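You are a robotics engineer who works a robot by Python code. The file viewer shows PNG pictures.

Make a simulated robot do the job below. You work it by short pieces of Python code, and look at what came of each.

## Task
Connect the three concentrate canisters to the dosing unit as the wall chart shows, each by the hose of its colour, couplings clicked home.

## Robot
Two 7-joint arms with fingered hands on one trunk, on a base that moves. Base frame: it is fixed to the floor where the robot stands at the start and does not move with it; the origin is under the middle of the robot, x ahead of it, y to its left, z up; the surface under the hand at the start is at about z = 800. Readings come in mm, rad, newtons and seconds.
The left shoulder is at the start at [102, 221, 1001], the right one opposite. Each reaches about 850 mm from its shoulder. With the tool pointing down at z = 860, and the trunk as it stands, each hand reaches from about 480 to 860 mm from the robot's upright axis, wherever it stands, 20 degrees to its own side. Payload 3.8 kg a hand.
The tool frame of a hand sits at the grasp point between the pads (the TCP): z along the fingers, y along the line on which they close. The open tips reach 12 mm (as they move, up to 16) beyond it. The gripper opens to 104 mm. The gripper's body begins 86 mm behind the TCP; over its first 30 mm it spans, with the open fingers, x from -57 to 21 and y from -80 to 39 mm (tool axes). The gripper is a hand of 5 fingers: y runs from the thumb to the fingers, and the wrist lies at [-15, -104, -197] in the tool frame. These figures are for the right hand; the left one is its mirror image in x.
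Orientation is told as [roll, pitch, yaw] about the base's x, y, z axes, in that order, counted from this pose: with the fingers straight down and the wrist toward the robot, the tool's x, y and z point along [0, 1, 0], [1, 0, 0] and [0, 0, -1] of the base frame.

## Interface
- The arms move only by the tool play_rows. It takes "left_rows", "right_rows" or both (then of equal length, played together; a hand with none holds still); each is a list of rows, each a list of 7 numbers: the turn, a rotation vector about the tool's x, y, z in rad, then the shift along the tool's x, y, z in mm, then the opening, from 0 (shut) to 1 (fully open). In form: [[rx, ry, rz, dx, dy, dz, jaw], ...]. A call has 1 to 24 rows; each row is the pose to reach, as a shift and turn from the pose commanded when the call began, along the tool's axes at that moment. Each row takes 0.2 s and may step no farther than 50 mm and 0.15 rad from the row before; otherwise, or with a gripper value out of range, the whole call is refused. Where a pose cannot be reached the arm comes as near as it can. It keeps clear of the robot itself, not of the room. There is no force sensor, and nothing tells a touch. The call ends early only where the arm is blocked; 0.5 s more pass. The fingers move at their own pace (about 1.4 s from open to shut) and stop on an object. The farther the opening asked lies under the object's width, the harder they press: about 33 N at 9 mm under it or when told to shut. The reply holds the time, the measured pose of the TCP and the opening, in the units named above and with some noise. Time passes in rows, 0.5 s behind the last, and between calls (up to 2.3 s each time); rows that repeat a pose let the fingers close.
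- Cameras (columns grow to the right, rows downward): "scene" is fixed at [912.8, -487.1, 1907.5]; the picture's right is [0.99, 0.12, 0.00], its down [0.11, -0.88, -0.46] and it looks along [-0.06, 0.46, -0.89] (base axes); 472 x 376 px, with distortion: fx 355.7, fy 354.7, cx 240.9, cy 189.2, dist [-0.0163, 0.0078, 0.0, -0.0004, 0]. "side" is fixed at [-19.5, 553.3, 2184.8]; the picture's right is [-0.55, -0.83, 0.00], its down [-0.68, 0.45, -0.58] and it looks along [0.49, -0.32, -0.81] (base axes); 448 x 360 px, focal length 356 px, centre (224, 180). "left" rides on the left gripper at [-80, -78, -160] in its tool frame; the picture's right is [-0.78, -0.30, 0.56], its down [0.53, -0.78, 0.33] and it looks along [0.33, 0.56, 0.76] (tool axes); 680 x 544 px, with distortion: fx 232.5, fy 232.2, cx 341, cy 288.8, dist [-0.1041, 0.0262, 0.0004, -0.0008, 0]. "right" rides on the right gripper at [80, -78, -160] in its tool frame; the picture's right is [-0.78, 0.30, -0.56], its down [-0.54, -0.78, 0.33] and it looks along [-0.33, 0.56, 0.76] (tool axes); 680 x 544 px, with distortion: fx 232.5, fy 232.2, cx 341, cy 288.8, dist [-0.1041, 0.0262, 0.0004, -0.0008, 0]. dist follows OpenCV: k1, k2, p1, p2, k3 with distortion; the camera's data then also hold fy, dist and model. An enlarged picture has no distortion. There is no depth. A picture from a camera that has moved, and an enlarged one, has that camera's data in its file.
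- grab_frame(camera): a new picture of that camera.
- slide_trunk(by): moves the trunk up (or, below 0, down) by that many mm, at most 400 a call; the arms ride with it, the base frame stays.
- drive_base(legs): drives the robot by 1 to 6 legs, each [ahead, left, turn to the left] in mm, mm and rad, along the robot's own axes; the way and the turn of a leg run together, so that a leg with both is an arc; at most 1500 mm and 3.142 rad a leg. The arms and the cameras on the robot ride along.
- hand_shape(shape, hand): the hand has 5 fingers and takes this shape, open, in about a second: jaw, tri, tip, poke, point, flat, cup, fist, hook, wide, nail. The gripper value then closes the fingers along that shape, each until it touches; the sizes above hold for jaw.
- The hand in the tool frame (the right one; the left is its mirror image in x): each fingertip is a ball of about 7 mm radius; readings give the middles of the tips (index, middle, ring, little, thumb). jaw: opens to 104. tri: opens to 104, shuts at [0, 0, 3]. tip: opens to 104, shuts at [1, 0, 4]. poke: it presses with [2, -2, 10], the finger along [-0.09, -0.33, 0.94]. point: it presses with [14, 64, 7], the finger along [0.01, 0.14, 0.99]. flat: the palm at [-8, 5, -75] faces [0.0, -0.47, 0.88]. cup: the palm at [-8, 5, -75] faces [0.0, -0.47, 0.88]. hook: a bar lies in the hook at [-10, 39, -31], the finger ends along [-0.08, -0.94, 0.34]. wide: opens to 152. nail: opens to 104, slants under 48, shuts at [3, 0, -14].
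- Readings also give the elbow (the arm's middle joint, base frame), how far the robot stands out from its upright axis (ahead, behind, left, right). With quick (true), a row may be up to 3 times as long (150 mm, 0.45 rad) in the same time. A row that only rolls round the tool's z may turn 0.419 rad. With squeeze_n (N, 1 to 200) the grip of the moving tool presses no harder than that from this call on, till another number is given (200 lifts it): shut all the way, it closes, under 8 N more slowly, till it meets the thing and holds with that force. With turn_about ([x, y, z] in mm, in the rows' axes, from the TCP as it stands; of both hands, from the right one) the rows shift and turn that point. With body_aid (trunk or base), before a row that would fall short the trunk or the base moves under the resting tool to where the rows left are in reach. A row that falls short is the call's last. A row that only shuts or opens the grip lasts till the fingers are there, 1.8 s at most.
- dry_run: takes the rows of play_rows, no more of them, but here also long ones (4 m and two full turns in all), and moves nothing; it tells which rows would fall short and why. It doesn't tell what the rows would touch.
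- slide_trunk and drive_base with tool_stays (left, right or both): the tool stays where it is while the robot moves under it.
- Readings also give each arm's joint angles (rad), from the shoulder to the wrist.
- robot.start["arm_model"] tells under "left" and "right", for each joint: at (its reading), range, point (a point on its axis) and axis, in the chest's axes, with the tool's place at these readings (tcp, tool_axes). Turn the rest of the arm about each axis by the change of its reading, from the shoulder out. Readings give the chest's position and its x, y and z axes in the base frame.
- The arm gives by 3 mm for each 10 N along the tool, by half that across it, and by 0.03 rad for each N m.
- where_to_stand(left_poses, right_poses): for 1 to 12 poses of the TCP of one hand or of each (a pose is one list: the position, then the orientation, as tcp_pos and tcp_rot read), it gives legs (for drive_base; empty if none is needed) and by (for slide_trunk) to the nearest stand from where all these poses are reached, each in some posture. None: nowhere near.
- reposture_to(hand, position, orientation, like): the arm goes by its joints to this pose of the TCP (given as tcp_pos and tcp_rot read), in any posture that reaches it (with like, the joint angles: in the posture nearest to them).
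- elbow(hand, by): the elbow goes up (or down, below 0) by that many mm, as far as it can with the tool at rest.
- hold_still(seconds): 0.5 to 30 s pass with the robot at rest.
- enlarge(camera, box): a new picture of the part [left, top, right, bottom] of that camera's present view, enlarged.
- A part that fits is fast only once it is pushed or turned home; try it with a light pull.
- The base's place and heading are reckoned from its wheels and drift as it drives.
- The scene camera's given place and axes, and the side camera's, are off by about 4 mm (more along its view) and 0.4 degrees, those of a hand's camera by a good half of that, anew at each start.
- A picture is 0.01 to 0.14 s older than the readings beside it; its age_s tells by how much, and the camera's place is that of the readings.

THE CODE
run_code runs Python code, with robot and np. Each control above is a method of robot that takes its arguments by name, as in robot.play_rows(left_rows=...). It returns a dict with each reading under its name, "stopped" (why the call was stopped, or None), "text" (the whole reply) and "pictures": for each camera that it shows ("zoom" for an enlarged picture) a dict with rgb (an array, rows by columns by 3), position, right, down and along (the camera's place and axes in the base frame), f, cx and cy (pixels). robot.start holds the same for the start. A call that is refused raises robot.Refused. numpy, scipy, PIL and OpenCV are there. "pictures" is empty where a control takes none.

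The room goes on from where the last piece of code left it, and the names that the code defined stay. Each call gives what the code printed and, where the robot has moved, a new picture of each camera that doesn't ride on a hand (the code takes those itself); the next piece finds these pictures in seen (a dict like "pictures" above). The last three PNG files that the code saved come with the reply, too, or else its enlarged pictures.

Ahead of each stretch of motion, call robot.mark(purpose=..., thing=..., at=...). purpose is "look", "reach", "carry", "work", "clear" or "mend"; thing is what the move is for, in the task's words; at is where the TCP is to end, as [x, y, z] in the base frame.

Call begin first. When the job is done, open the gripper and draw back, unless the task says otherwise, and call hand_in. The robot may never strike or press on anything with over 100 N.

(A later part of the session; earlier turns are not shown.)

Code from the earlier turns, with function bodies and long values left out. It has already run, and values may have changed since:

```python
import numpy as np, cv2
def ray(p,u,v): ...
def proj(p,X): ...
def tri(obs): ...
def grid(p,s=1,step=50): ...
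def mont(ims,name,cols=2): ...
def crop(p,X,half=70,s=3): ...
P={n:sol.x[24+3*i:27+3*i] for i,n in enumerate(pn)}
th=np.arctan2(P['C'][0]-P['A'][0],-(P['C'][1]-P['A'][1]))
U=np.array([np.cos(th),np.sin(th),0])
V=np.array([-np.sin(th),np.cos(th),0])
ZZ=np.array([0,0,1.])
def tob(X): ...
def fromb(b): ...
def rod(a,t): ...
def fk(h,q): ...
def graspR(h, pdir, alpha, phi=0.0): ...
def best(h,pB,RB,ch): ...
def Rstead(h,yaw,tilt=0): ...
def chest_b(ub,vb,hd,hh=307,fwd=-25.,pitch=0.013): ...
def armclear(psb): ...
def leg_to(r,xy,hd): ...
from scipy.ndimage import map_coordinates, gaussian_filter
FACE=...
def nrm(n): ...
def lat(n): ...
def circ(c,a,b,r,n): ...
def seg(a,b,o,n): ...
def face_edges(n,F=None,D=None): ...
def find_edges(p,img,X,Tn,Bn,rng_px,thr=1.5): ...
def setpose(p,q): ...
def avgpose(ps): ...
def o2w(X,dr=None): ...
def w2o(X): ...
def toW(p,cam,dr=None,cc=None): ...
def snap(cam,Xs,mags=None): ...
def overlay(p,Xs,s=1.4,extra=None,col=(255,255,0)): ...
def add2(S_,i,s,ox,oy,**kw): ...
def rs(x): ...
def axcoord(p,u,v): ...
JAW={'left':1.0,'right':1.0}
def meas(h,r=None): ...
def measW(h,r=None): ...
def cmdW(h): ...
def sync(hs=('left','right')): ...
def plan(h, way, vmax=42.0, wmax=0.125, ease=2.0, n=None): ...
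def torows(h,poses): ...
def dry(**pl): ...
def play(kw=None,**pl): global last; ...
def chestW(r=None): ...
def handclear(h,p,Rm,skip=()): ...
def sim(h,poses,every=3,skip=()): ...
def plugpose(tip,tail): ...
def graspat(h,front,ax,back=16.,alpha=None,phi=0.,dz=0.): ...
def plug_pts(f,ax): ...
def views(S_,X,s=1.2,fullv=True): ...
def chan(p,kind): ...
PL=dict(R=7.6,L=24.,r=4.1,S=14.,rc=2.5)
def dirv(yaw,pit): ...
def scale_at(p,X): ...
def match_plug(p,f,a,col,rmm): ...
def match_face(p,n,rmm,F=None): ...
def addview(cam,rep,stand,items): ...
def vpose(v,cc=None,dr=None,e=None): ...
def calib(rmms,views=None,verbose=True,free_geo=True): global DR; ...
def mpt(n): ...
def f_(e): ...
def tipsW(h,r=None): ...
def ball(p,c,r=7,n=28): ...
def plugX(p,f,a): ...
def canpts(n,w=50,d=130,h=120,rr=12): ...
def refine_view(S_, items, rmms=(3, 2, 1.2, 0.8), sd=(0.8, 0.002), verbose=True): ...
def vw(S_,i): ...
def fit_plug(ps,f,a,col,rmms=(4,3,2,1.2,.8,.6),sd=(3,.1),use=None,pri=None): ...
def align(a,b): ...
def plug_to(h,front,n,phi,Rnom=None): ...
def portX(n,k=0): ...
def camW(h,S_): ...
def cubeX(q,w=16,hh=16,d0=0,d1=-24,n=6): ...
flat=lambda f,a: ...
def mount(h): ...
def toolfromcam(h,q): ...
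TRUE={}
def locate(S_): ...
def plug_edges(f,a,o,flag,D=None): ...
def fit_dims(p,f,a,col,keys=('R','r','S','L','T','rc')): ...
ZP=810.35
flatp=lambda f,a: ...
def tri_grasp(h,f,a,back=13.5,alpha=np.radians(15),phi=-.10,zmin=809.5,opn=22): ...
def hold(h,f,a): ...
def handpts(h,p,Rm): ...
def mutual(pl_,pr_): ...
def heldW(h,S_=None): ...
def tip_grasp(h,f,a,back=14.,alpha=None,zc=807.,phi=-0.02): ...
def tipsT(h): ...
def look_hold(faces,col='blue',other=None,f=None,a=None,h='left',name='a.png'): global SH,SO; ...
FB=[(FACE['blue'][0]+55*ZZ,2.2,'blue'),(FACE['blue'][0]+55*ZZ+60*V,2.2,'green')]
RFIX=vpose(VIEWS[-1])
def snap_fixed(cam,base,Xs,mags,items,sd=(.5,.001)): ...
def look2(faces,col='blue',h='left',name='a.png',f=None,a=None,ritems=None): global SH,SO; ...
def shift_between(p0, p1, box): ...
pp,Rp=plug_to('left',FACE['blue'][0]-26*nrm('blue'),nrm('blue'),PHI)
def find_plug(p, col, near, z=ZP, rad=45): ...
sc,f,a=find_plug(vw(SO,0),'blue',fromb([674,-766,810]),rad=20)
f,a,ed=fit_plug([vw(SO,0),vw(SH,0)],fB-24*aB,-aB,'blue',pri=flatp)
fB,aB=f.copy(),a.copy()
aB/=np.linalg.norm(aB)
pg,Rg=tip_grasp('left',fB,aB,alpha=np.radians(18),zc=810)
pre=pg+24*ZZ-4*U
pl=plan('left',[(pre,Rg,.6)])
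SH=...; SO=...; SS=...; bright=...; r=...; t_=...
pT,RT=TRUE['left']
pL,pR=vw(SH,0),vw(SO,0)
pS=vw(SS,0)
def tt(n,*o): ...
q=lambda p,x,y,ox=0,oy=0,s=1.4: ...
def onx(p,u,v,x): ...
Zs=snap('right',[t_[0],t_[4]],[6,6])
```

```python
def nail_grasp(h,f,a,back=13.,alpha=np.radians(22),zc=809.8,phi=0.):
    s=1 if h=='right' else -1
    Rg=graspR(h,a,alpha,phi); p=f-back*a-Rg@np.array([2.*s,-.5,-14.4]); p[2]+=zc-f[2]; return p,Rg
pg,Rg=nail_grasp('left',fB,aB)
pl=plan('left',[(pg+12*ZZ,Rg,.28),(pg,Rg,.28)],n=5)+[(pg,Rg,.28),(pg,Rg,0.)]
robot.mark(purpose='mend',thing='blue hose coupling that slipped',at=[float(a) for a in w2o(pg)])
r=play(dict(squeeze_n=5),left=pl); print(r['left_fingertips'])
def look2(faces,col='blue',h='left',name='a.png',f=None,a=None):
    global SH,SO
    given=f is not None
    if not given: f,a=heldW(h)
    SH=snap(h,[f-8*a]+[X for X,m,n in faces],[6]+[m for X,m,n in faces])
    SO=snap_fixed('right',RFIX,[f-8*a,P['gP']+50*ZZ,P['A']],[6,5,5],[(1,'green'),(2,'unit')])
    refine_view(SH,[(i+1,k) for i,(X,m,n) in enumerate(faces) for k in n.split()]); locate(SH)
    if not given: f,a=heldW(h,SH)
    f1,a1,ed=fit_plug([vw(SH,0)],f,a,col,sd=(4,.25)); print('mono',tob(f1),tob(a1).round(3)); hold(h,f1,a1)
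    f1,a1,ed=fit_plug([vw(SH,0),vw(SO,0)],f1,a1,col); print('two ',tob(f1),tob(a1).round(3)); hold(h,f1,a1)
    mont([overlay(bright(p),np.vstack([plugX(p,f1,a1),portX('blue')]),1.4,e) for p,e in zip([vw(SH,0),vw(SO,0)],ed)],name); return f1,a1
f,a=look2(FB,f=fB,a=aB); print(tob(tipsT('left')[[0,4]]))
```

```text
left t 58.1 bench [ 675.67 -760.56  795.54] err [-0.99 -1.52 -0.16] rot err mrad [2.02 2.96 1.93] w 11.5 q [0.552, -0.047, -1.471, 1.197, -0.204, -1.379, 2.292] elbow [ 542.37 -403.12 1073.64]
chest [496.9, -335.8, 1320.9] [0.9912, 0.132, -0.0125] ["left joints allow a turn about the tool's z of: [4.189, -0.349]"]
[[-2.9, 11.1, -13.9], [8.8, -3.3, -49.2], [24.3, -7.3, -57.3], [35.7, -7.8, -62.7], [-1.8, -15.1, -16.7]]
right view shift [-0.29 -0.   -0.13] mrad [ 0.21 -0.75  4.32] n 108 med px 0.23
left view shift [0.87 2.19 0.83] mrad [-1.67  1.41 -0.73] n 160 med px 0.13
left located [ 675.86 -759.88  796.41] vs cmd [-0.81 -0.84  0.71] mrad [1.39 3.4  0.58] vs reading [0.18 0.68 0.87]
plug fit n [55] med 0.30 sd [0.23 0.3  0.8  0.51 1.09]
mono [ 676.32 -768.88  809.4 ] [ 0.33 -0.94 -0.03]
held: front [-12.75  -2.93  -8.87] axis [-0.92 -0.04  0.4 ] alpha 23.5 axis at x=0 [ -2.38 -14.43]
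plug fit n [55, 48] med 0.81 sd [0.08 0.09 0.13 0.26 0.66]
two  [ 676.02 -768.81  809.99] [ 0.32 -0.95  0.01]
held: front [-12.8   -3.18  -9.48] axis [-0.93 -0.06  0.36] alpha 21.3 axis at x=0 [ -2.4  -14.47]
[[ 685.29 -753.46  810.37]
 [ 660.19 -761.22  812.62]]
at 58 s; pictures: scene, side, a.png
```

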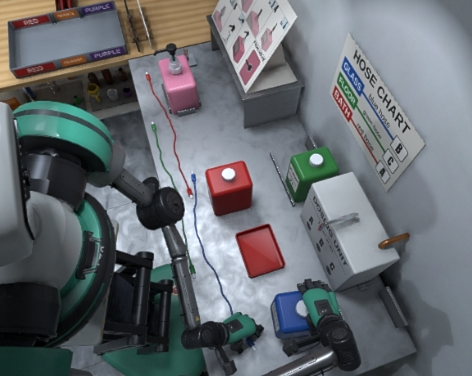

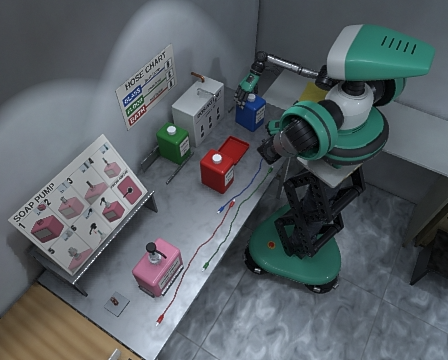

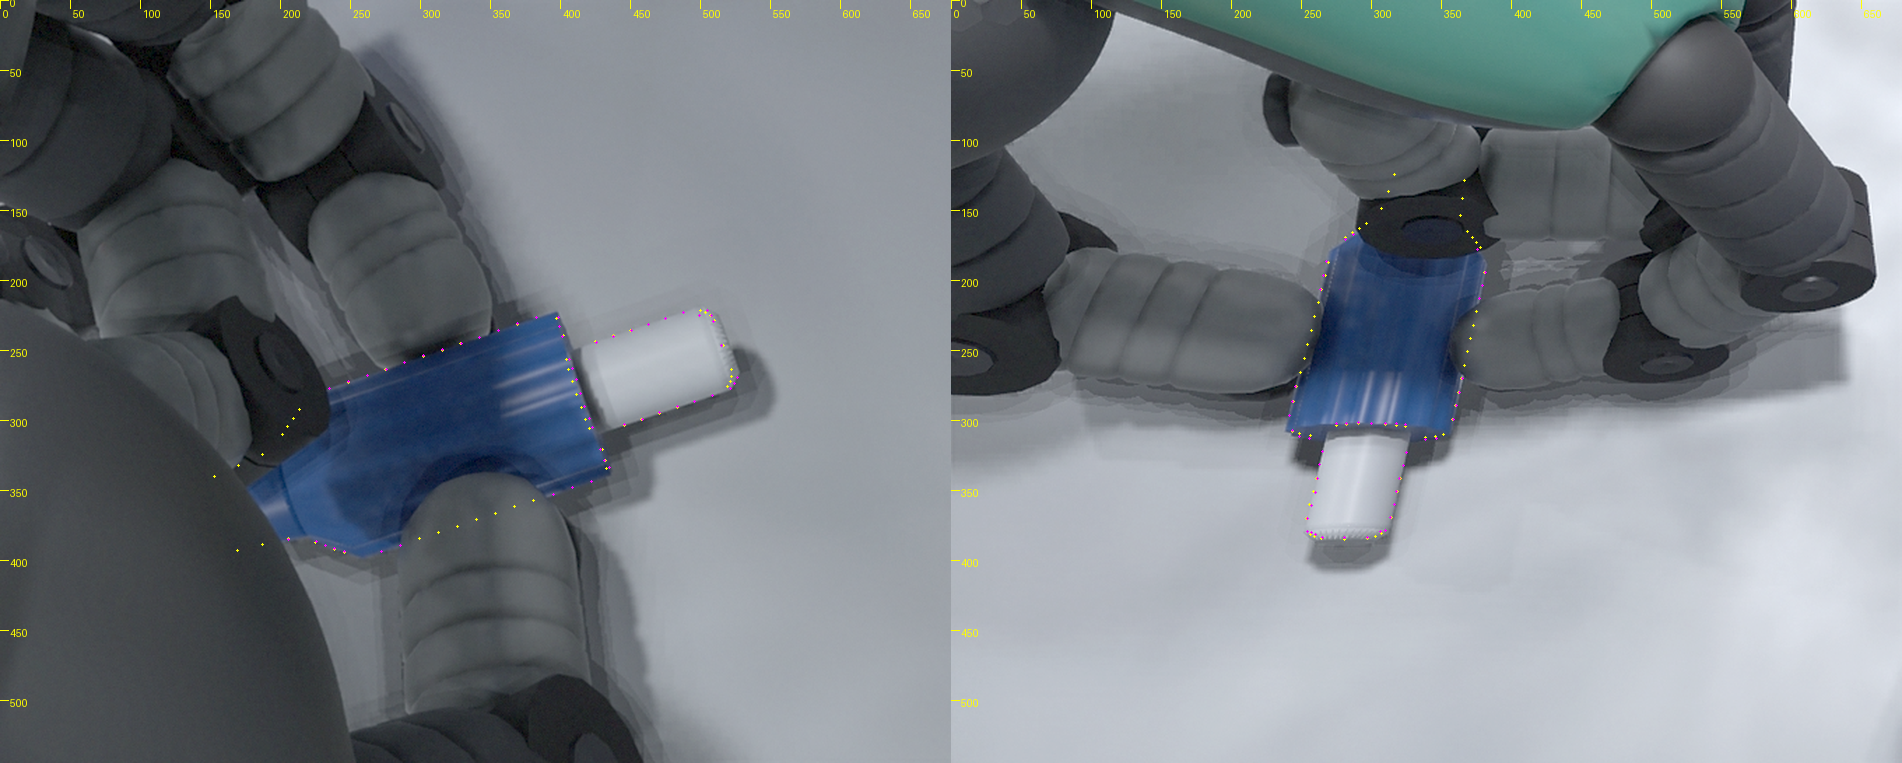

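```python
p0,Rc=cmdW('left')
robot.mark(purpose='carry',thing='blue hose coupling to the blue canister',at=[float(a) for a in w2o(pp)])
r=play(left=[(p0+d*ZZ,Rc,0.) for d in(8,16,24)]); print(r['left_fingertips'])
f,a=look2(FB); print(tob(tipsT('left')[[0,4]]))
```

```text
left t 59.1 bench [ 674.94 -760.    818.24] err [-0.92 -0.12 -2.17] rot err mrad [ 0.63 -0.44  1.34] w 10.4 q [0.576, -0.017, -1.47, 1.297, -0.175, -1.449, 2.269] elbow [ 556.03 -396.   1075.94]
chest [497.0, -335.8, 1320.5] [0.9912, 0.132, -0.0127] ["left joints allow a turn about the tool's z of: [6.283, -0.524]"]
[[-3.8, 10.9, -12.5], [9.4, -3.2, -57.2], [25.2, -5.6, -62.8], [36.2, -5.6, -68.7], [-2.7, -13.4, -14.9]]
right view shift [-0.28  0.   -0.14] mrad [ 0.18 -0.77  4.03] n 108 med px 0.21
left view shift [-0.23  0.51  0.48] mrad [-1.37  0.4  -0.04] n 160 med px 0.10
left located [ 675.47 -759.35  820.17] vs cmd [-0.39  0.54 -0.25] mrad [-0.14 -0.16  0.4 ] vs reading [0.53 0.65 1.93]
plug fit n [55] med 0.39 sd [0.24 0.3  0.76 0.51 0.98]
mono [ 677.81 -768.04  831.82] [ 0.37 -0.93 -0.01]
held: front [-12.64  -1.07  -7.48] axis [-0.92 -0.    0.38] alpha 22.4 axis at x=0 [ -1.01 -12.69]
plug fit n [54, 49] med 0.71 sd [0.06 0.07 0.13 0.2  0.53]
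two  [ 676.74 -768.81  834.46] [ 0.34 -0.94  0.06]
held: front [-13.92  -2.35  -9.81] axis [-0.95 -0.04  0.32] alpha 18.3 axis at x=0 [ -1.82 -14.42]
[[ 685.21 -754.26  833.16]
 [ 661.93 -761.46  835.04]]
at 59 s; pictures: scene, side, a.png
```

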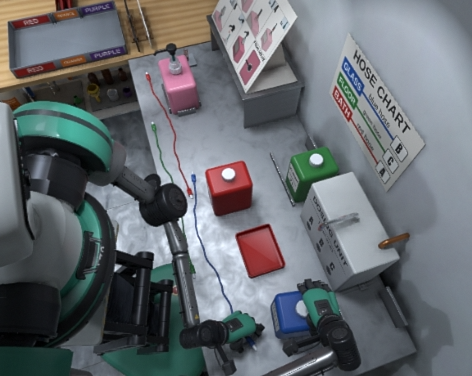

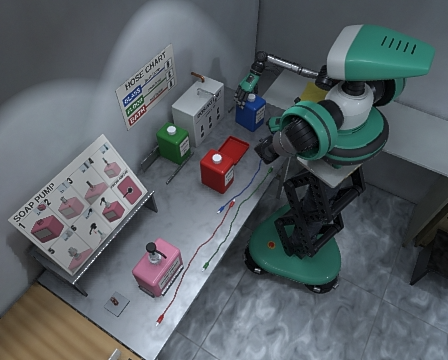

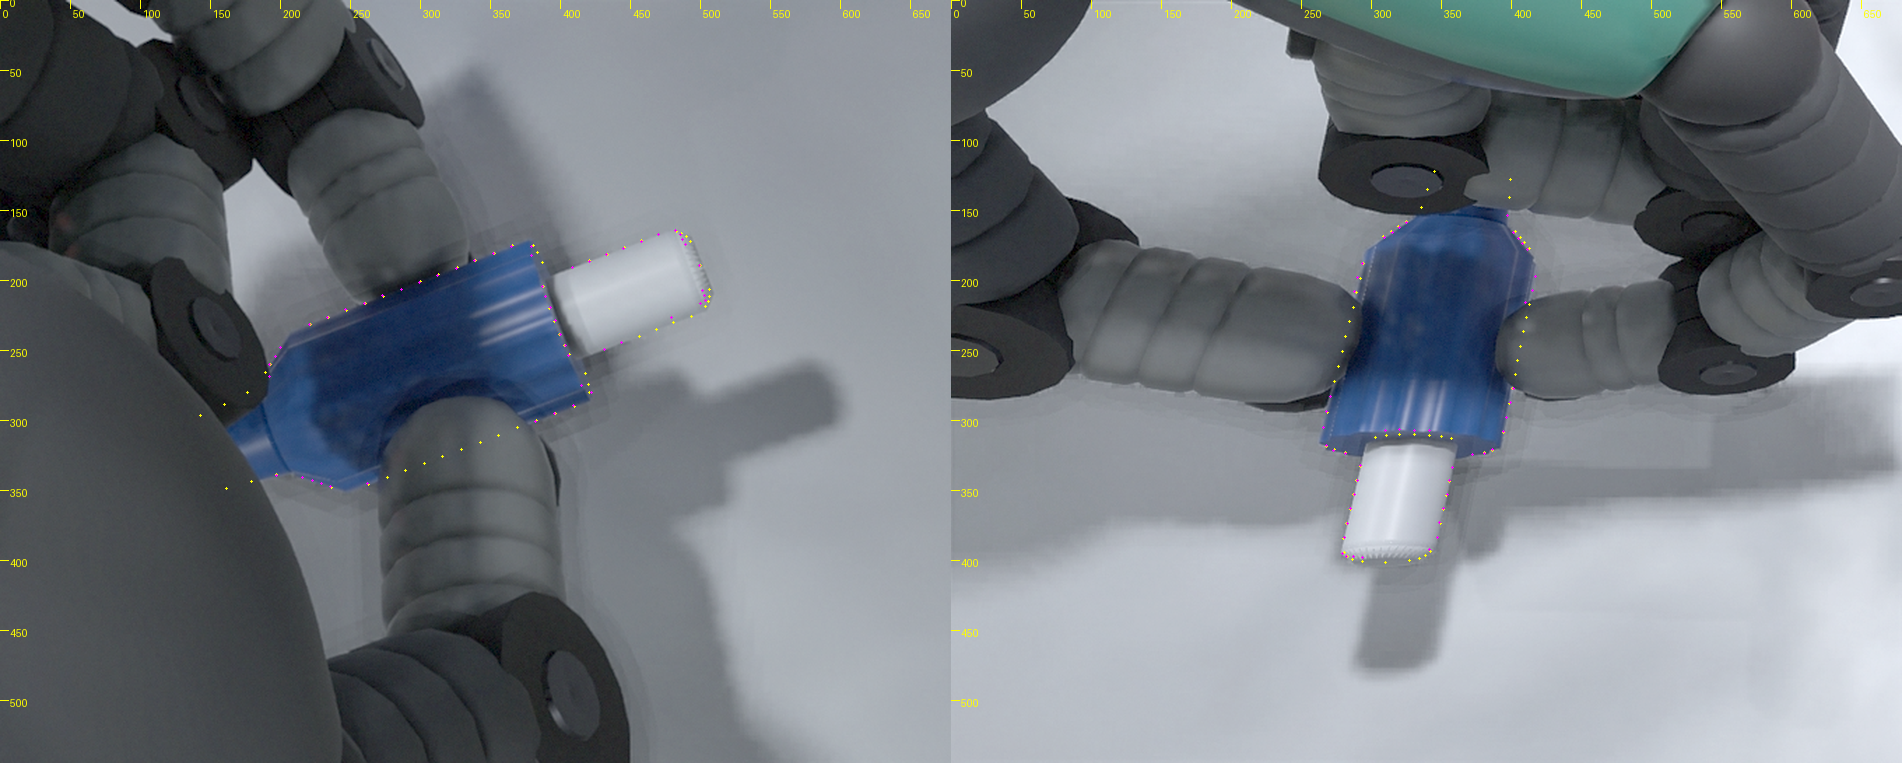

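```python
p0,Rc=cmdW('left')
for PHI in(.2,.35,.5,.65):
    pp,Rp=plug_to('left',FACE['blue'][0]-26*nrm('blue'),nrm('blue'),PHI)
    r=robot.dry_run(left_rows=torows('left',plan('left',[(pp,Rp,0),(pp+33*nrm('blue'),Rp,0)]))); ok='every row' in r['text']
    print(PHI,ok,r['text'][:200] if not ok else '',mutual((pp+30*nrm('blue'),Rp),measW('right')))
```

```text
0.2 True  (25, (np.int64(13), np.int64(11)))
0.35 True  (18, (np.int64(13), np.int64(11)))
0.5 True  (21, (np.int64(13), np.int64(11)))
0.65 True  (25, (np.int64(13), np.int64(8)))
at 59 s; pictures: scene, side
```

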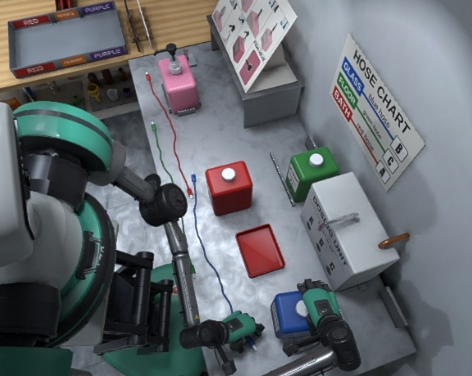

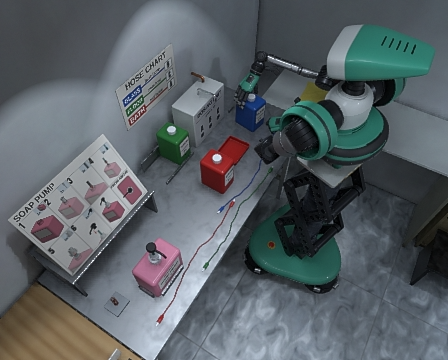

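```python
PHI=.3
pm,Rp=plug_to('left',FACE['blue'][0]-56*nrm('blue')-12*lat('blue')-6*ZZ,nrm('blue'),PHI)
pl=plan('left',[(pm,Rp,0)]); r=dry(left=pl)
if 'every row' in r['text']:
    r=play(left=pl); print(r['left_fingertips'])
    f,a=look2([(FACE['blue'][0]+55*ZZ,2,'blue')])
```

```text
dry: [11] every row is in reach
left fingertips at the last pose, as now bent (base frame): [[921.0, -357.0, 842.0], [896.0, -366.0, 882.0], [881.0, -375.0, 884.0], [868.0, -378.0, 886.0], [926.0, -380.0, 851.0]]
left t 62.1 bench [ 683.51 -727.49  831.94] err [-0.27 -0.55 -0.81] rot err mrad [ 3.51 -2.4   3.59] w 10.4 q [0.613, -0.18, -1.239, 1.093, 0.171, -1.775, 3.012] elbow [ 552.44 -445.82 1094.24]
chest [497.3, -336.2, 1318.7] [0.9912, 0.132, -0.0127] ["left joints allow a turn about the tool's z of: [6.283, 0.0]"]
[[-4.0, 11.8, -13.1], [8.6, -2.0, -56.8], [24.8, -5.4, -64.1], [37.8, -5.6, -68.5], [-2.7, -13.4, -14.9]]
right view shift [-0.   -0.05 -0.07] mrad [-0.17 -0.24  4.99] n 109 med px 0.18
left view shift [-0.19  0.86  0.94] mrad [-0.16 -0.09 -0.33] n 80 med px 0.08
left located [ 683.68 -726.29  832.37] vs cmd [-0.1   0.65 -0.39] mrad [ 4.26 -2.7   1.17] vs reading [0.17 1.19 0.42]
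plug fit n [56] med 0.86 sd [0.24 0.16 1.33 0.37 1.62]
mono [ 693.82 -726.39  845.53] [ 0.97 -0.2   0.14]
held: front [-13.55  -2.63  -9.25] axis [-0.97 -0.11  0.2 ] alpha 11.3 axis at x=0 [ -1.09 -11.98]
plug fit n [56, 52] med 1.38 sd [0.16 0.13 0.79 0.31 1.04]
two  [ 693.75 -726.61  846.43] [ 0.96 -0.21  0.18]
held: front [-13.75  -3.11 -10.03] axis [-0.98 -0.13  0.16] alpha 9.1 axis at x=0 [ -1.32 -12.25]
at 63 s; pictures: scene, side, a.png
```

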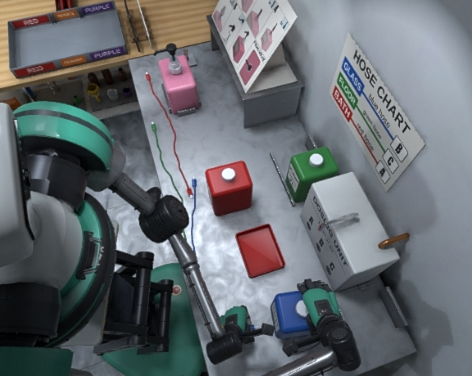

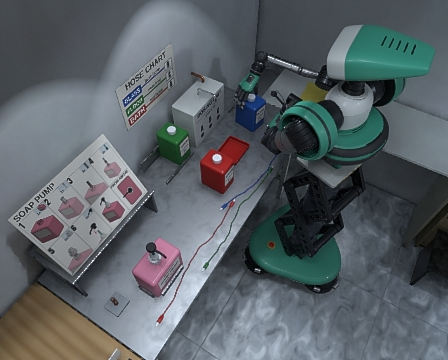

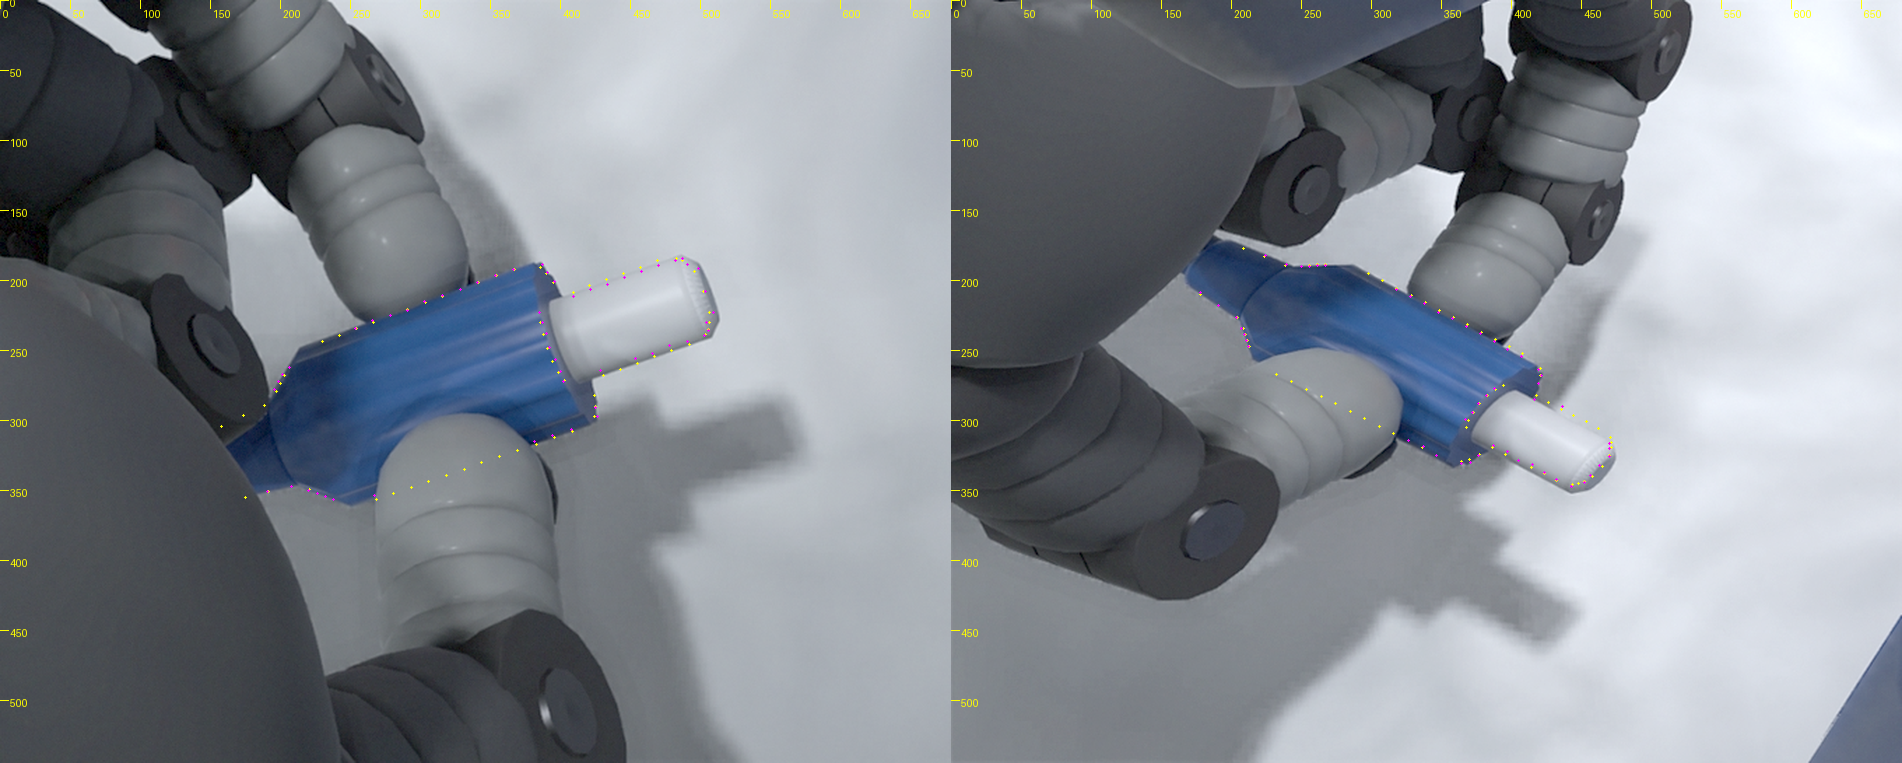

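```python
def find_edges(p,img,X,Tn,Bn,rng_px,thr=1.5,absol=False):
    a=np.atleast_2d(proj(p,X)); t=np.atleast_2d(proj(p,X+0.1*Tn))-a; nn=np.stack([-t[:,1],t[:,0]],1); nn/=np.linalg.norm(nn,axis=1)[:,None]+1e-12
    bb=np.atleast_2d(proj(p,X+0.1*Bn))-a; nn*=np.sign((nn*bb).sum(1))[:,None]
    s=np.arange(-rng_px-1,rng_px+1.01,0.5); S_=a[:,None]+nn[:,None]*s[None,:,None]; tt_=np.stack([nn[:,1],-nn[:,0]],1)[:,None]
    v=np.mean([map_coordinates(img,[(S_+k*tt_)[...,1],(S_+k*tt_)[...,0]],order=1,mode='nearest') for k in(-1.5,0,1.5)],0); g=v[:,2:]-v[:,:-2]; ss=s[1:-1]
    if absol: g=np.abs(g)
    i=np.clip(g.argmax(1),1,len(ss)-2); k=np.arange(len(a)); g0,g1,g2=g[k,i-1],g[k,i],g[k,i+1]
    off=ss[i]+0.5*np.clip(0.5*(g0-g2)/(g0-2*g1+g2-1e-9),-1,1)
    h,w=img.shape; ok=(g1>thr)&(a[:,0]>3)&(a[:,0]<w-4)&(a[:,1]>3)&(a[:,1]<h-4)&(np.abs(off)<rng_px-0.3)&((X-p['position'])@p['along']>10)
    return a+nn*off[:,None],nn,ok
def match_plug(p,f,a,col,rmm):
    flag=(p['position']-f)@a>0; X,T_,B,K=plug_edges(f,a,p['position'],flag); rp=max(2.5,rmm/scale_at(p,f))
    u0,n0,k0=find_edges(p,chan(p,col),X,T_,B,rp,2.0); u1,n1,k1=find_edges(p,chan(p,'min'),X,T_,B,rp,2.0,True)
    m=(K==1); return flag,np.where(m[:,None],u1,u0),n0,np.where(m,k1,k0)
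def closeup(p,f,a,e=None,half=210,s=2,extra=None):
    c=crop(bright(p,1.4),f-5*a,half,s); X=plugX(c,f,a)
    if extra is not None: X=np.vstack([X,extra])
    u,v=proj(p,f-5*a); l,t=int(u-half),int(v-half)
    return overlay(c,X,1,None if e is None else (e-[l,t]+.5)*s-.5)
f,a=look2([(FACE['blue'][0]+55*ZZ,2,'blue')])
f1,a1,ed=fit_plug([vw(SH,0),vw(SO,0)],f,a,'blue',rmms=(1,.7,.5,.4))
mont([closeup(p,f1,a1,e,230) for p,e in zip([vw(SH,0),vw(SO,0)],ed)],'a.png'); hold('left',f1,a1); print(tob(f1),tob(a1).round(3))
```

```text
right view shift [-0.16  0.02 -0.03] mrad [ 0.19 -0.44  3.26] n 108 med px 0.19
left view shift [-0.08  0.89  1.06] mrad [-0.35 -0.19 -0.34] n 80 med px 0.05
left located [ 683.64 -726.28  832.32] vs cmd [-0.04  0.01 -0.05] mrad [-0.09  0.06 -0.18] vs reading [0.13 1.21 0.38]
plug fit n [57] med 0.50 sd [0.21 0.14 1.19 0.26 1.25]
mono [ 694.28 -726.88  847.31] [ 0.97 -0.2   0.15]
held: front [-14.58  -3.57 -10.63] axis [-0.98 -0.11  0.18] alpha 10.6 axis at x=0 [ -1.88 -13.38]
plug fit n [55, 60] med 0.82 sd [0.14 0.1  0.56 0.24 0.95]
two  [ 694.38 -726.62  844.68] [ 0.98 -0.2   0.07]
held: front [-13.89  -2.55  -8.29] axis [-0.96 -0.08  0.26] alpha 15.1 axis at x=0 [ -1.35 -12.05]
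plug fit n [57, 59] med 0.73 sd [0.14 0.11 0.59 0.25 0.97]
held: front [-13.89  -2.54  -8.29] axis [-0.96 -0.08  0.26] alpha 15.1 axis at x=0 [ -1.35 -12.05]
[ 694.37 -726.61  844.68] [ 0.98 -0.2   0.07]
at 67 s; pictures: a.png
```

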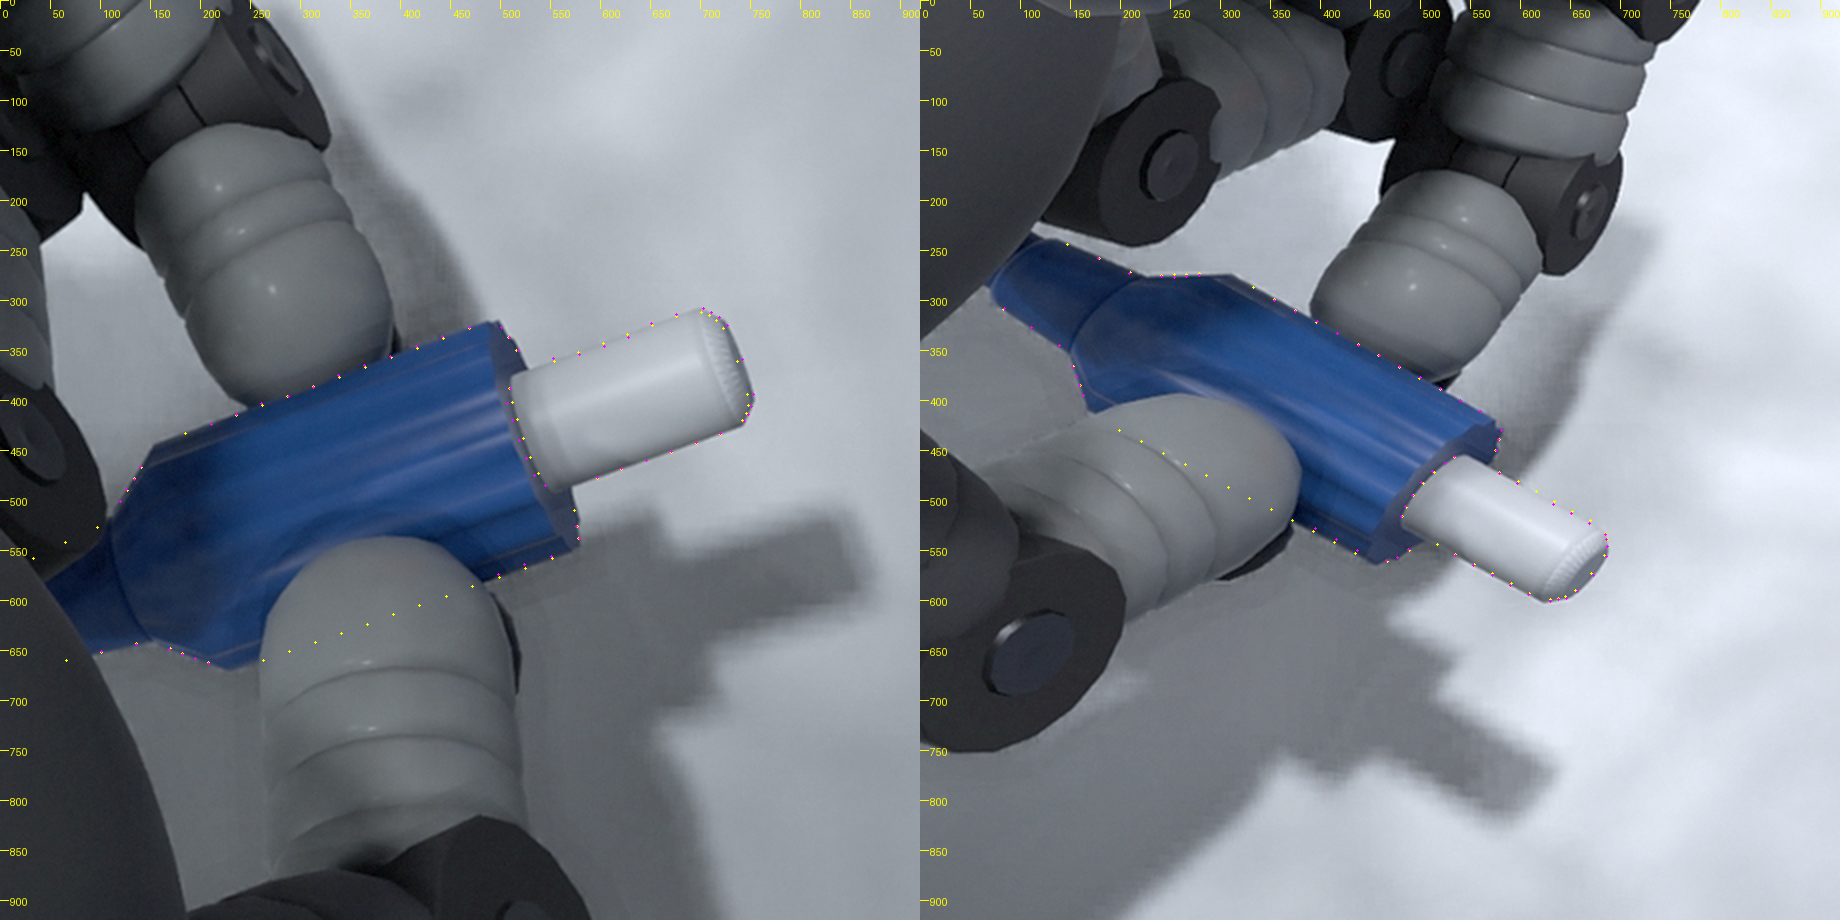

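```python
_pe=plug_edges
def plug_edges(f,a,o,flag,D=None):
    X,T_,B,K=_pe(f,a,o,flag,D)
    if flag:
        D=D or PL; w=(f-o)-((f-o)@a)*a; e=w/np.linalg.norm(w); n=np.cross(a,e); t=np.linspace(-1.,1.,13)[:,None]; m=-np.cos(t)*e+np.sin(t)*n
        X=np.vstack([X,f+(D['R']-.2)*m]); T_=np.vstack([T_,np.cross(a,m)]); B=np.vstack([B,np.tile(-a,(13,1))]); K=np.r_[K,np.full(13,4)]
    return X,T_,B,K
def match_plug(p,f,a,col,rmm):
    flag=(p['position']-f)@a>0; X,T_,B,K=plug_edges(f,a,p['position'],flag); sc=scale_at(p,f); rp=max(2.5,rmm/sc)
    u0,n0,k0=find_edges(p,chan(p,col),X,T_,B,rp,2.0); u1,n1,k1=find_edges(p,chan(p,'min'),X,T_,B,rp,2.0,True)
    m=(K==1); uv,ok=np.where(m[:,None],u1,u0),np.where(m,k1,k0)
    if flag:
        gam=((p['position']-f)@a)/np.linalg.norm(p['position']-f); m=(K==4)
        ok[m]&=(gam*3.6/sc>4.5)&(rmm<1.3)
    return flag,uv,n0,ok
def mono(h,S_,f,a,col,n=1,show=None):
    out=[]
    for k in range(n):
        z=S_['zs'][0] if k==0 else snap(S_['cam'],[f-8*a],[6])['zs'][0]
        p=setpose(z,S_['pose']); f,a,ed=fit_plug([p],f,a,col,sd=(4,.25),rmms=(2.5,1.5,1,.7,.5,.4)); out.append((f,a,p,ed[0]))
        print('   front',tob(f),'tip',tob(f+14*a),'yaw %.1f elev %.1f'%(np.degrees(np.arctan2(a[1],a[0])-th),np.degrees(np.arcsin(a[2]))))
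    return out
oL=mono('left',SH,f1,a1,'blue',4); oR=mono('left',SO,f1,a1,'blue',3)
mont([closeup(o[2],o[0],o[1],o[3],230) for o in(oL[-1],oR[-1])],'a.png')
```

```text
plug fit n [69] med 0.36 sd [0.16 0.09 0.83 0.21 0.73]
   front [ 694.56 -726.77  846.06] tip [ 708.24 -729.52  847.19] yaw -11.4 elev 4.6
plug fit n [56] med 0.37 sd [0.15 0.11 0.91 0.23 1.07]
   front [ 694.7  -727.    846.19] tip [ 708.36 -729.91  847.23] yaw -12.0 elev 4.3
plug fit n [65] med 0.33 sd [0.16 0.09 0.84 0.21 0.8 ]
   front [ 694.88 -727.07  846.3 ] tip [ 708.54 -729.98  847.25] yaw -12.0 elev 3.9
plug fit n [56] med 0.42 sd [0.17 0.15 1.15 0.32 2.18]
   front [ 694.9  -727.08  846.31] tip [ 708.54 -730.05  847.33] yaw -12.3 elev 4.2
plug fit n [53] med 0.52 sd [0.59 0.39 2.01 0.39 1.28]
   front [ 694.3  -727.6   848.25] tip [ 707.69 -730.73  850.85] yaw -13.2 elev 10.7
plug fit n [73] med 0.42 sd [0.37 0.24 1.26 0.24 0.74]
   front [ 695.14 -727.47  846.06] tip [ 708.79 -730.4   847.12] yaw -12.1 elev 4.3
plug fit n [72] med 0.39 sd [0.36 0.23 1.22 0.24 0.76]
   front [ 695.1  -727.33  845.7 ] tip [ 708.76 -730.24  846.69] yaw -12.0 elev 4.1
at 76 s; pictures: a.png
```

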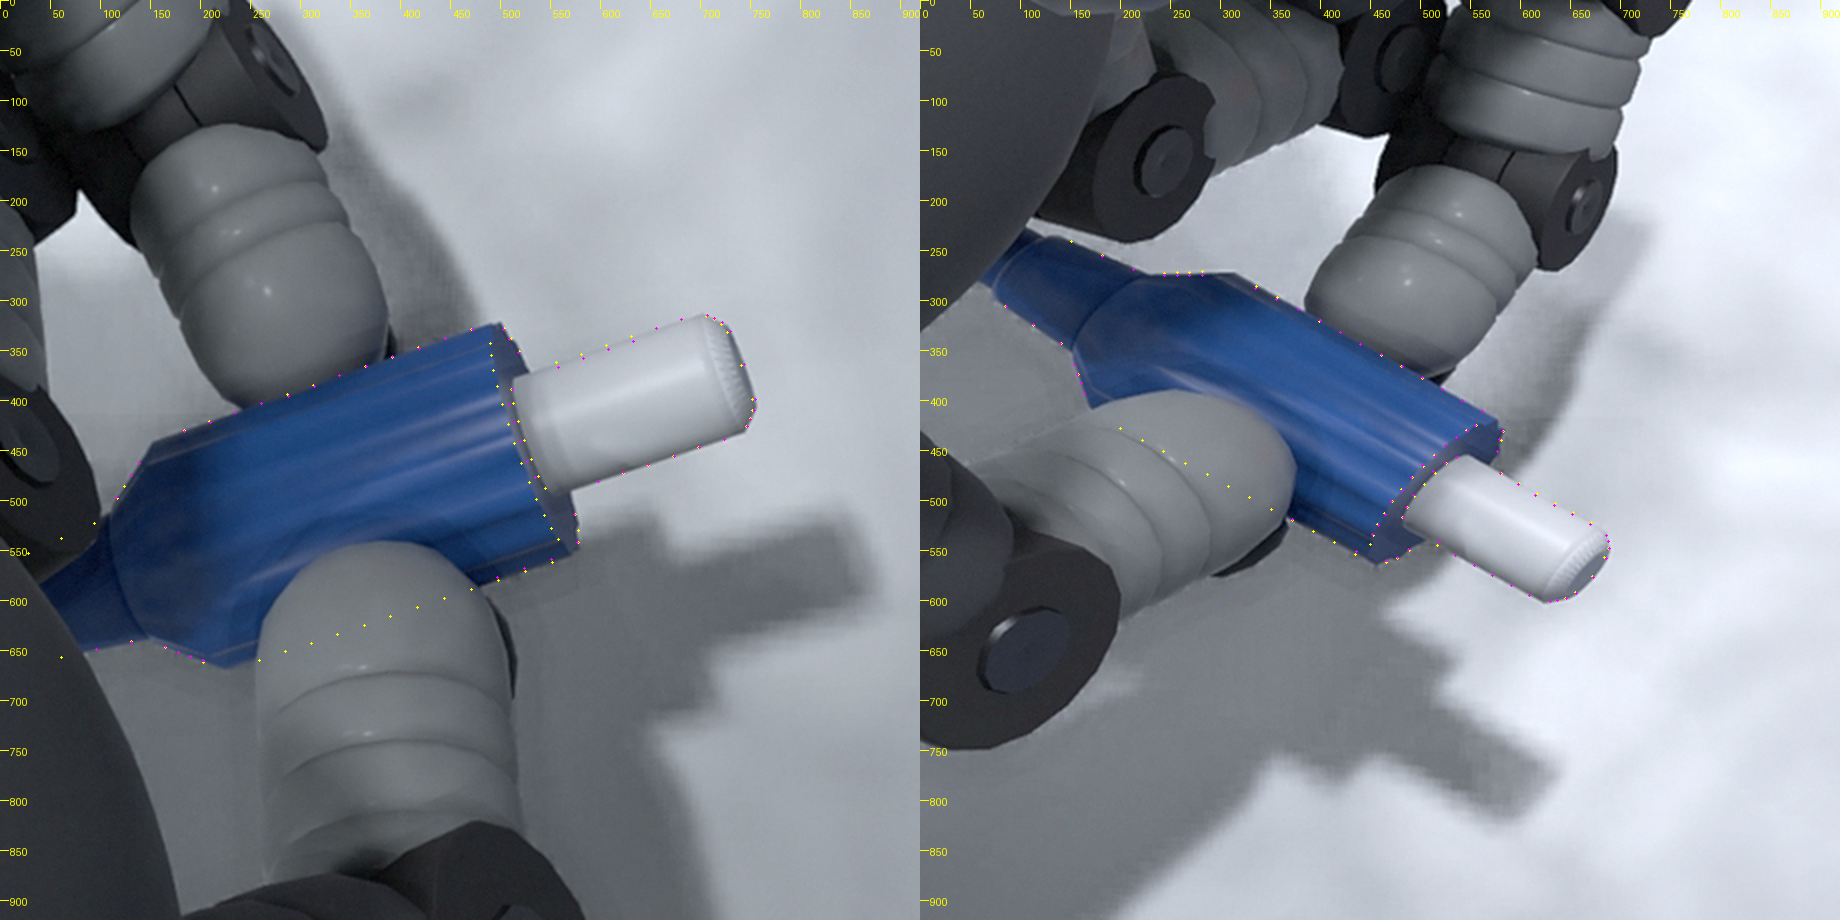

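```python
f,a=oL[-1][:2]; hold('left',f,a)
PHI=.36
pp,Rp=plug_to('left',FACE['blue'][0]-19*nrm('blue'),nrm('blue'),PHI)
print(mutual((pp+24*nrm('blue'),Rp),measW('right')))
r=dry(left=plan('left',[(pp,Rp,0),(pp+26*nrm('blue'),Rp,0)]))
def best_fit(p,f,a,col,elevs=(0,-4,4),quiet=True):
    import io,contextlib
    b1=np.cross(a,ZZ); b1/=np.linalg.norm(b1); res_=[]
    for de in elevs:
        a0=rod(b1,np.radians(de))@a; f0=f-12*a+12*a0
        with contextlib.redirect_stdout(io.StringIO()):
            ff,aa,ed=fit_plug([p],f0,a0,col,sd=(4,.25),rmms=(3,2,1.2,.8,.5,.4) if de==0 else (1.2,.8,.5,.4))
        if de==0: f,a=ff,aa
        fl,uv,nn,ok=match_plug(p,ff,aa,col,.4); d=((np.atleast_2d(proj(p,plugX(p,ff,aa)))-uv)*nn).sum(1)[ok]
        res_.append((float(np.sum(np.exp(-d*d/2/.8**2))),ff,aa,ed[0]))
    res_.sort(key=lambda x:-x[0]); print('   scores',[(round(x[0],1),round(float(np.degrees(np.arcsin(x[2][2]))),1)) for x in res_]); return res_[0][1:]
def rel(n,k,f,a):
    c=FACE[n][0]+k*75*lat(n); B_=np.stack([nrm(n),lat(n),ZZ],1)
    print('   front vs port (in,left,up)',(f-c)@B_,'tip',(f+14*a-c)@B_,'yaw %.1f elev %.1f'%(np.degrees(np.arcsin(a@lat(n))),np.degrees(np.arcsin(a[2]))))
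def look(h,faces,col,port=None,f=None,a=None,name='a.png',other=None):
    global SH,SO
    given=f is not None
    if not given: f,a=heldW(h)
    SH=snap(h,[f-4*a]+[X for X,m,n in faces],[6]+[m for X,m,n in faces])
    if other: SO=snap(other,[f],[6])
    refine_view(SH,[(i+1,k) for i,(X,m,n) in enumerate(faces) for k in n.split()]); locate(SH)
    if not given: f,a=heldW(h,SH)
    p=vw(SH,0); f,a,e=best_fit(p,f,a,col); hold(h,f,a); ex=None
    if port: rel(*port,f,a); ex=portX(*port)
    else: print('   plug',tob(f),tob(a).round(3))
    ims=[closeup(p,f+4*a,a,None,230,2,ex) if False else closeup(p,f,a,e,250,2,ex)]
    if other: q=vw(SO,0); hf=250 if other in('left','right') else 125; ims.append(closeup(q,f,a,None,hf,500//hf,ex))
    mont(ims,name); return f,a
if 'every row' in r['text']:
    robot.mark(purpose='carry',thing='blue hose coupling to the blue canister',at=[float(a) for a in w2o(pp)])
    r=play(left=plan('left',[(pp,Rp,0)],vmax=16))
    f,a=look('left',[(FACE['blue'][0]+55*ZZ,2,'blue')],'blue',('blue',0),other='right'); grid(bright(vw(SH,1)),1.4).save('b.png')
```

```text
held: front [-14.88  -3.4   -9.49] axis [-0.96 -0.1   0.26] alpha 15.1 axis at x=0 [ -1.88 -13.52]
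(3, (np.int64(13), np.int64(11)))
dry: [4] every row is in reach
left fingertips at the last pose, as now bent (base frame): [[976.0, -330.0, 849.0], [955.0, -336.0, 890.0], [940.0, -344.0, 894.0], [928.0, -349.0, 896.0], [984.0, -352.0, 858.0]]
left t 79.4 bench [ 719.64 -723.51  838.74] err [-0.66 -2.03 -0.68] rot err mrad [-8.92 -2.32  0.59] w 10.5 q [0.735, -0.112, -1.253, 1.073, 0.4, -1.702, 3.007] elbow [ 582.66 -432.93 1111.64]
chest [497.5, -336.3, 1318.6] [0.9912, 0.132, -0.0129] ["left joints allow a turn about the tool's z of: [3.142, -0.175]"]
left view shift [ 1.58 -0.49  0.09] mrad [ 0.16  0.41 -0.67] n 12 med px 1.65
left located [ 721.65 -723.34  840.12] vs cmd [ 1.36 -1.86  0.69] mrad [-7.97 -1.66  0.5 ] vs reading [2.02 0.18 1.37]
   scores [(38.3, 0.2), (38.3, 0.2), (28.0, 4.6)]
held: front [-15.14  -3.14  -8.92] axis [-0.96 -0.09  0.26] alpha 14.9 axis at x=0 [ -1.69 -12.98]
   front vs port (in,left,up) [-17.02  -1.38   0.16] tip [-3.02 -1.29  0.21] yaw 0.4 elev 0.2
at 80 s; pictures: scene, side, a.png, b.png
```

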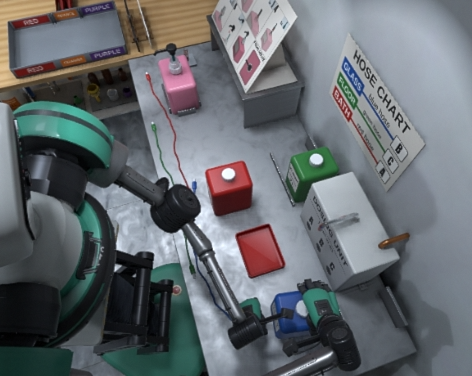

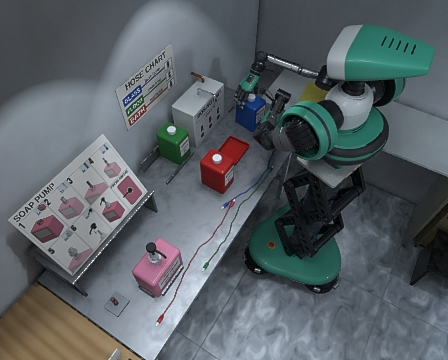

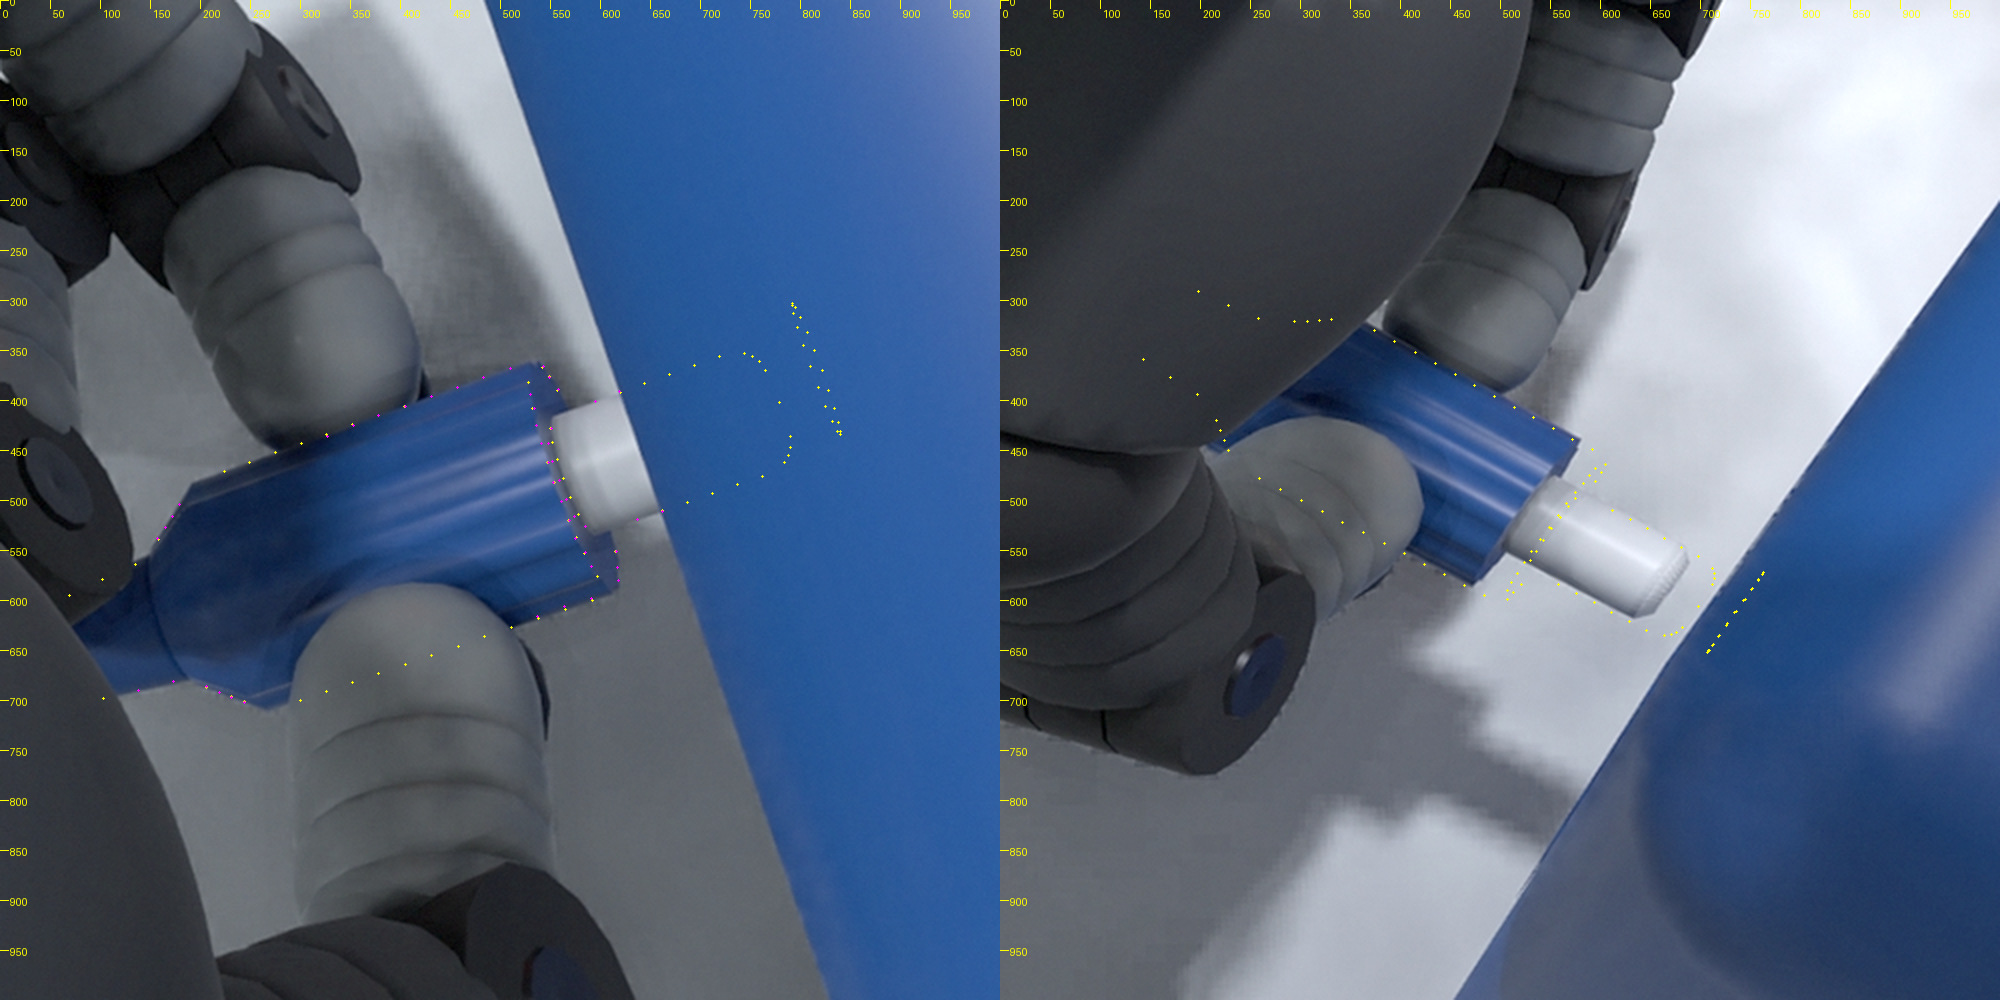

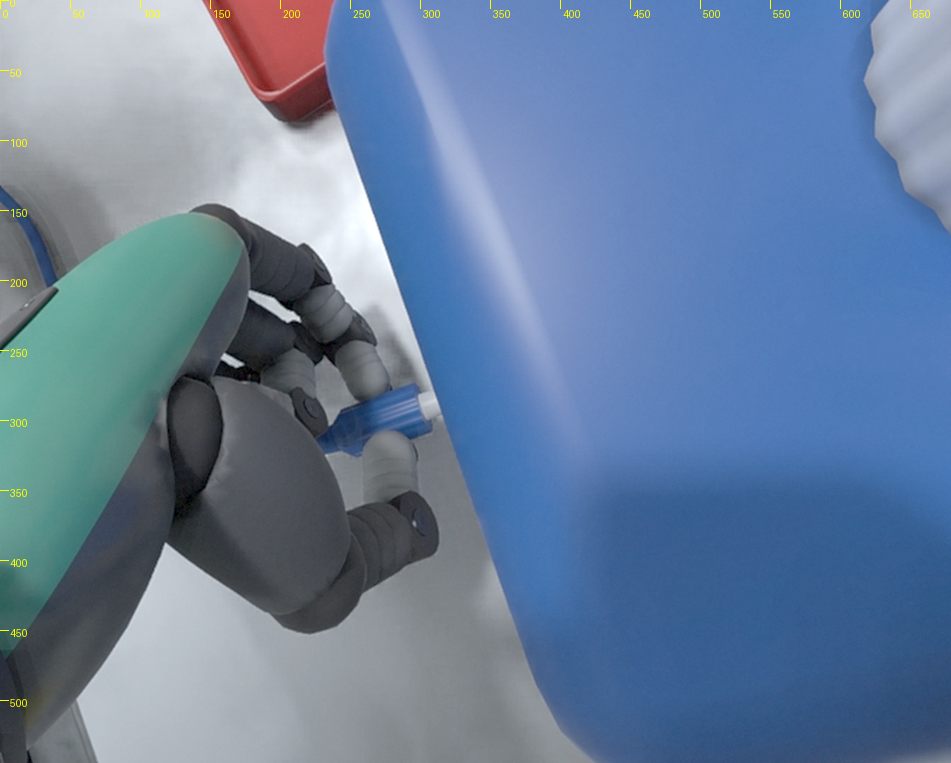

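```python
f0,a0=f.copy(),a.copy()
uA=FACE['unit'][0]
SH=snap('left',[f-4*a,uA+75*lat('unit'),uA,P['gP']+50*ZZ,FACE['red'][0]+50*ZZ],[6,3,3,3,3]); SO=snap_fixed('right',RFIX,[f,P['gP']+50*ZZ,P['A']],[6,5,5],[(1,'green'),(2,'unit')]); SS=snap('scene',[f+20*ZZ],[6])
allf=np.vstack([face_edges(n)[0] for n in FACE])
mont([overlay(bright(vw(SH,i)),allf,.95) for i in(-1,1,2,3)]+[overlay(vw(SS,0),np.vstack([allf,plugX(vw(SS,0),f,a),portX('blue')]),1.37)],'a.png',3)
f1,a1,e=best_fit(vw(SO,0),f-2.5*nrm('blue'),a,'blue'); rel('blue',0,f1,a1)
```

```text
right view shift [-0.03 -0.05 -0.12] mrad [-0.19 -0.43  4.2 ] n 107 med px 0.15
   scores [(36.9, 2.8), (36.8, 2.8), (36.5, 2.8)]
   front vs port (in,left,up) [-18.84  -1.96   2.66] tip [-4.85 -1.9   3.35] yaw 0.2 elev 2.8
at 84 s; pictures: a.png
```

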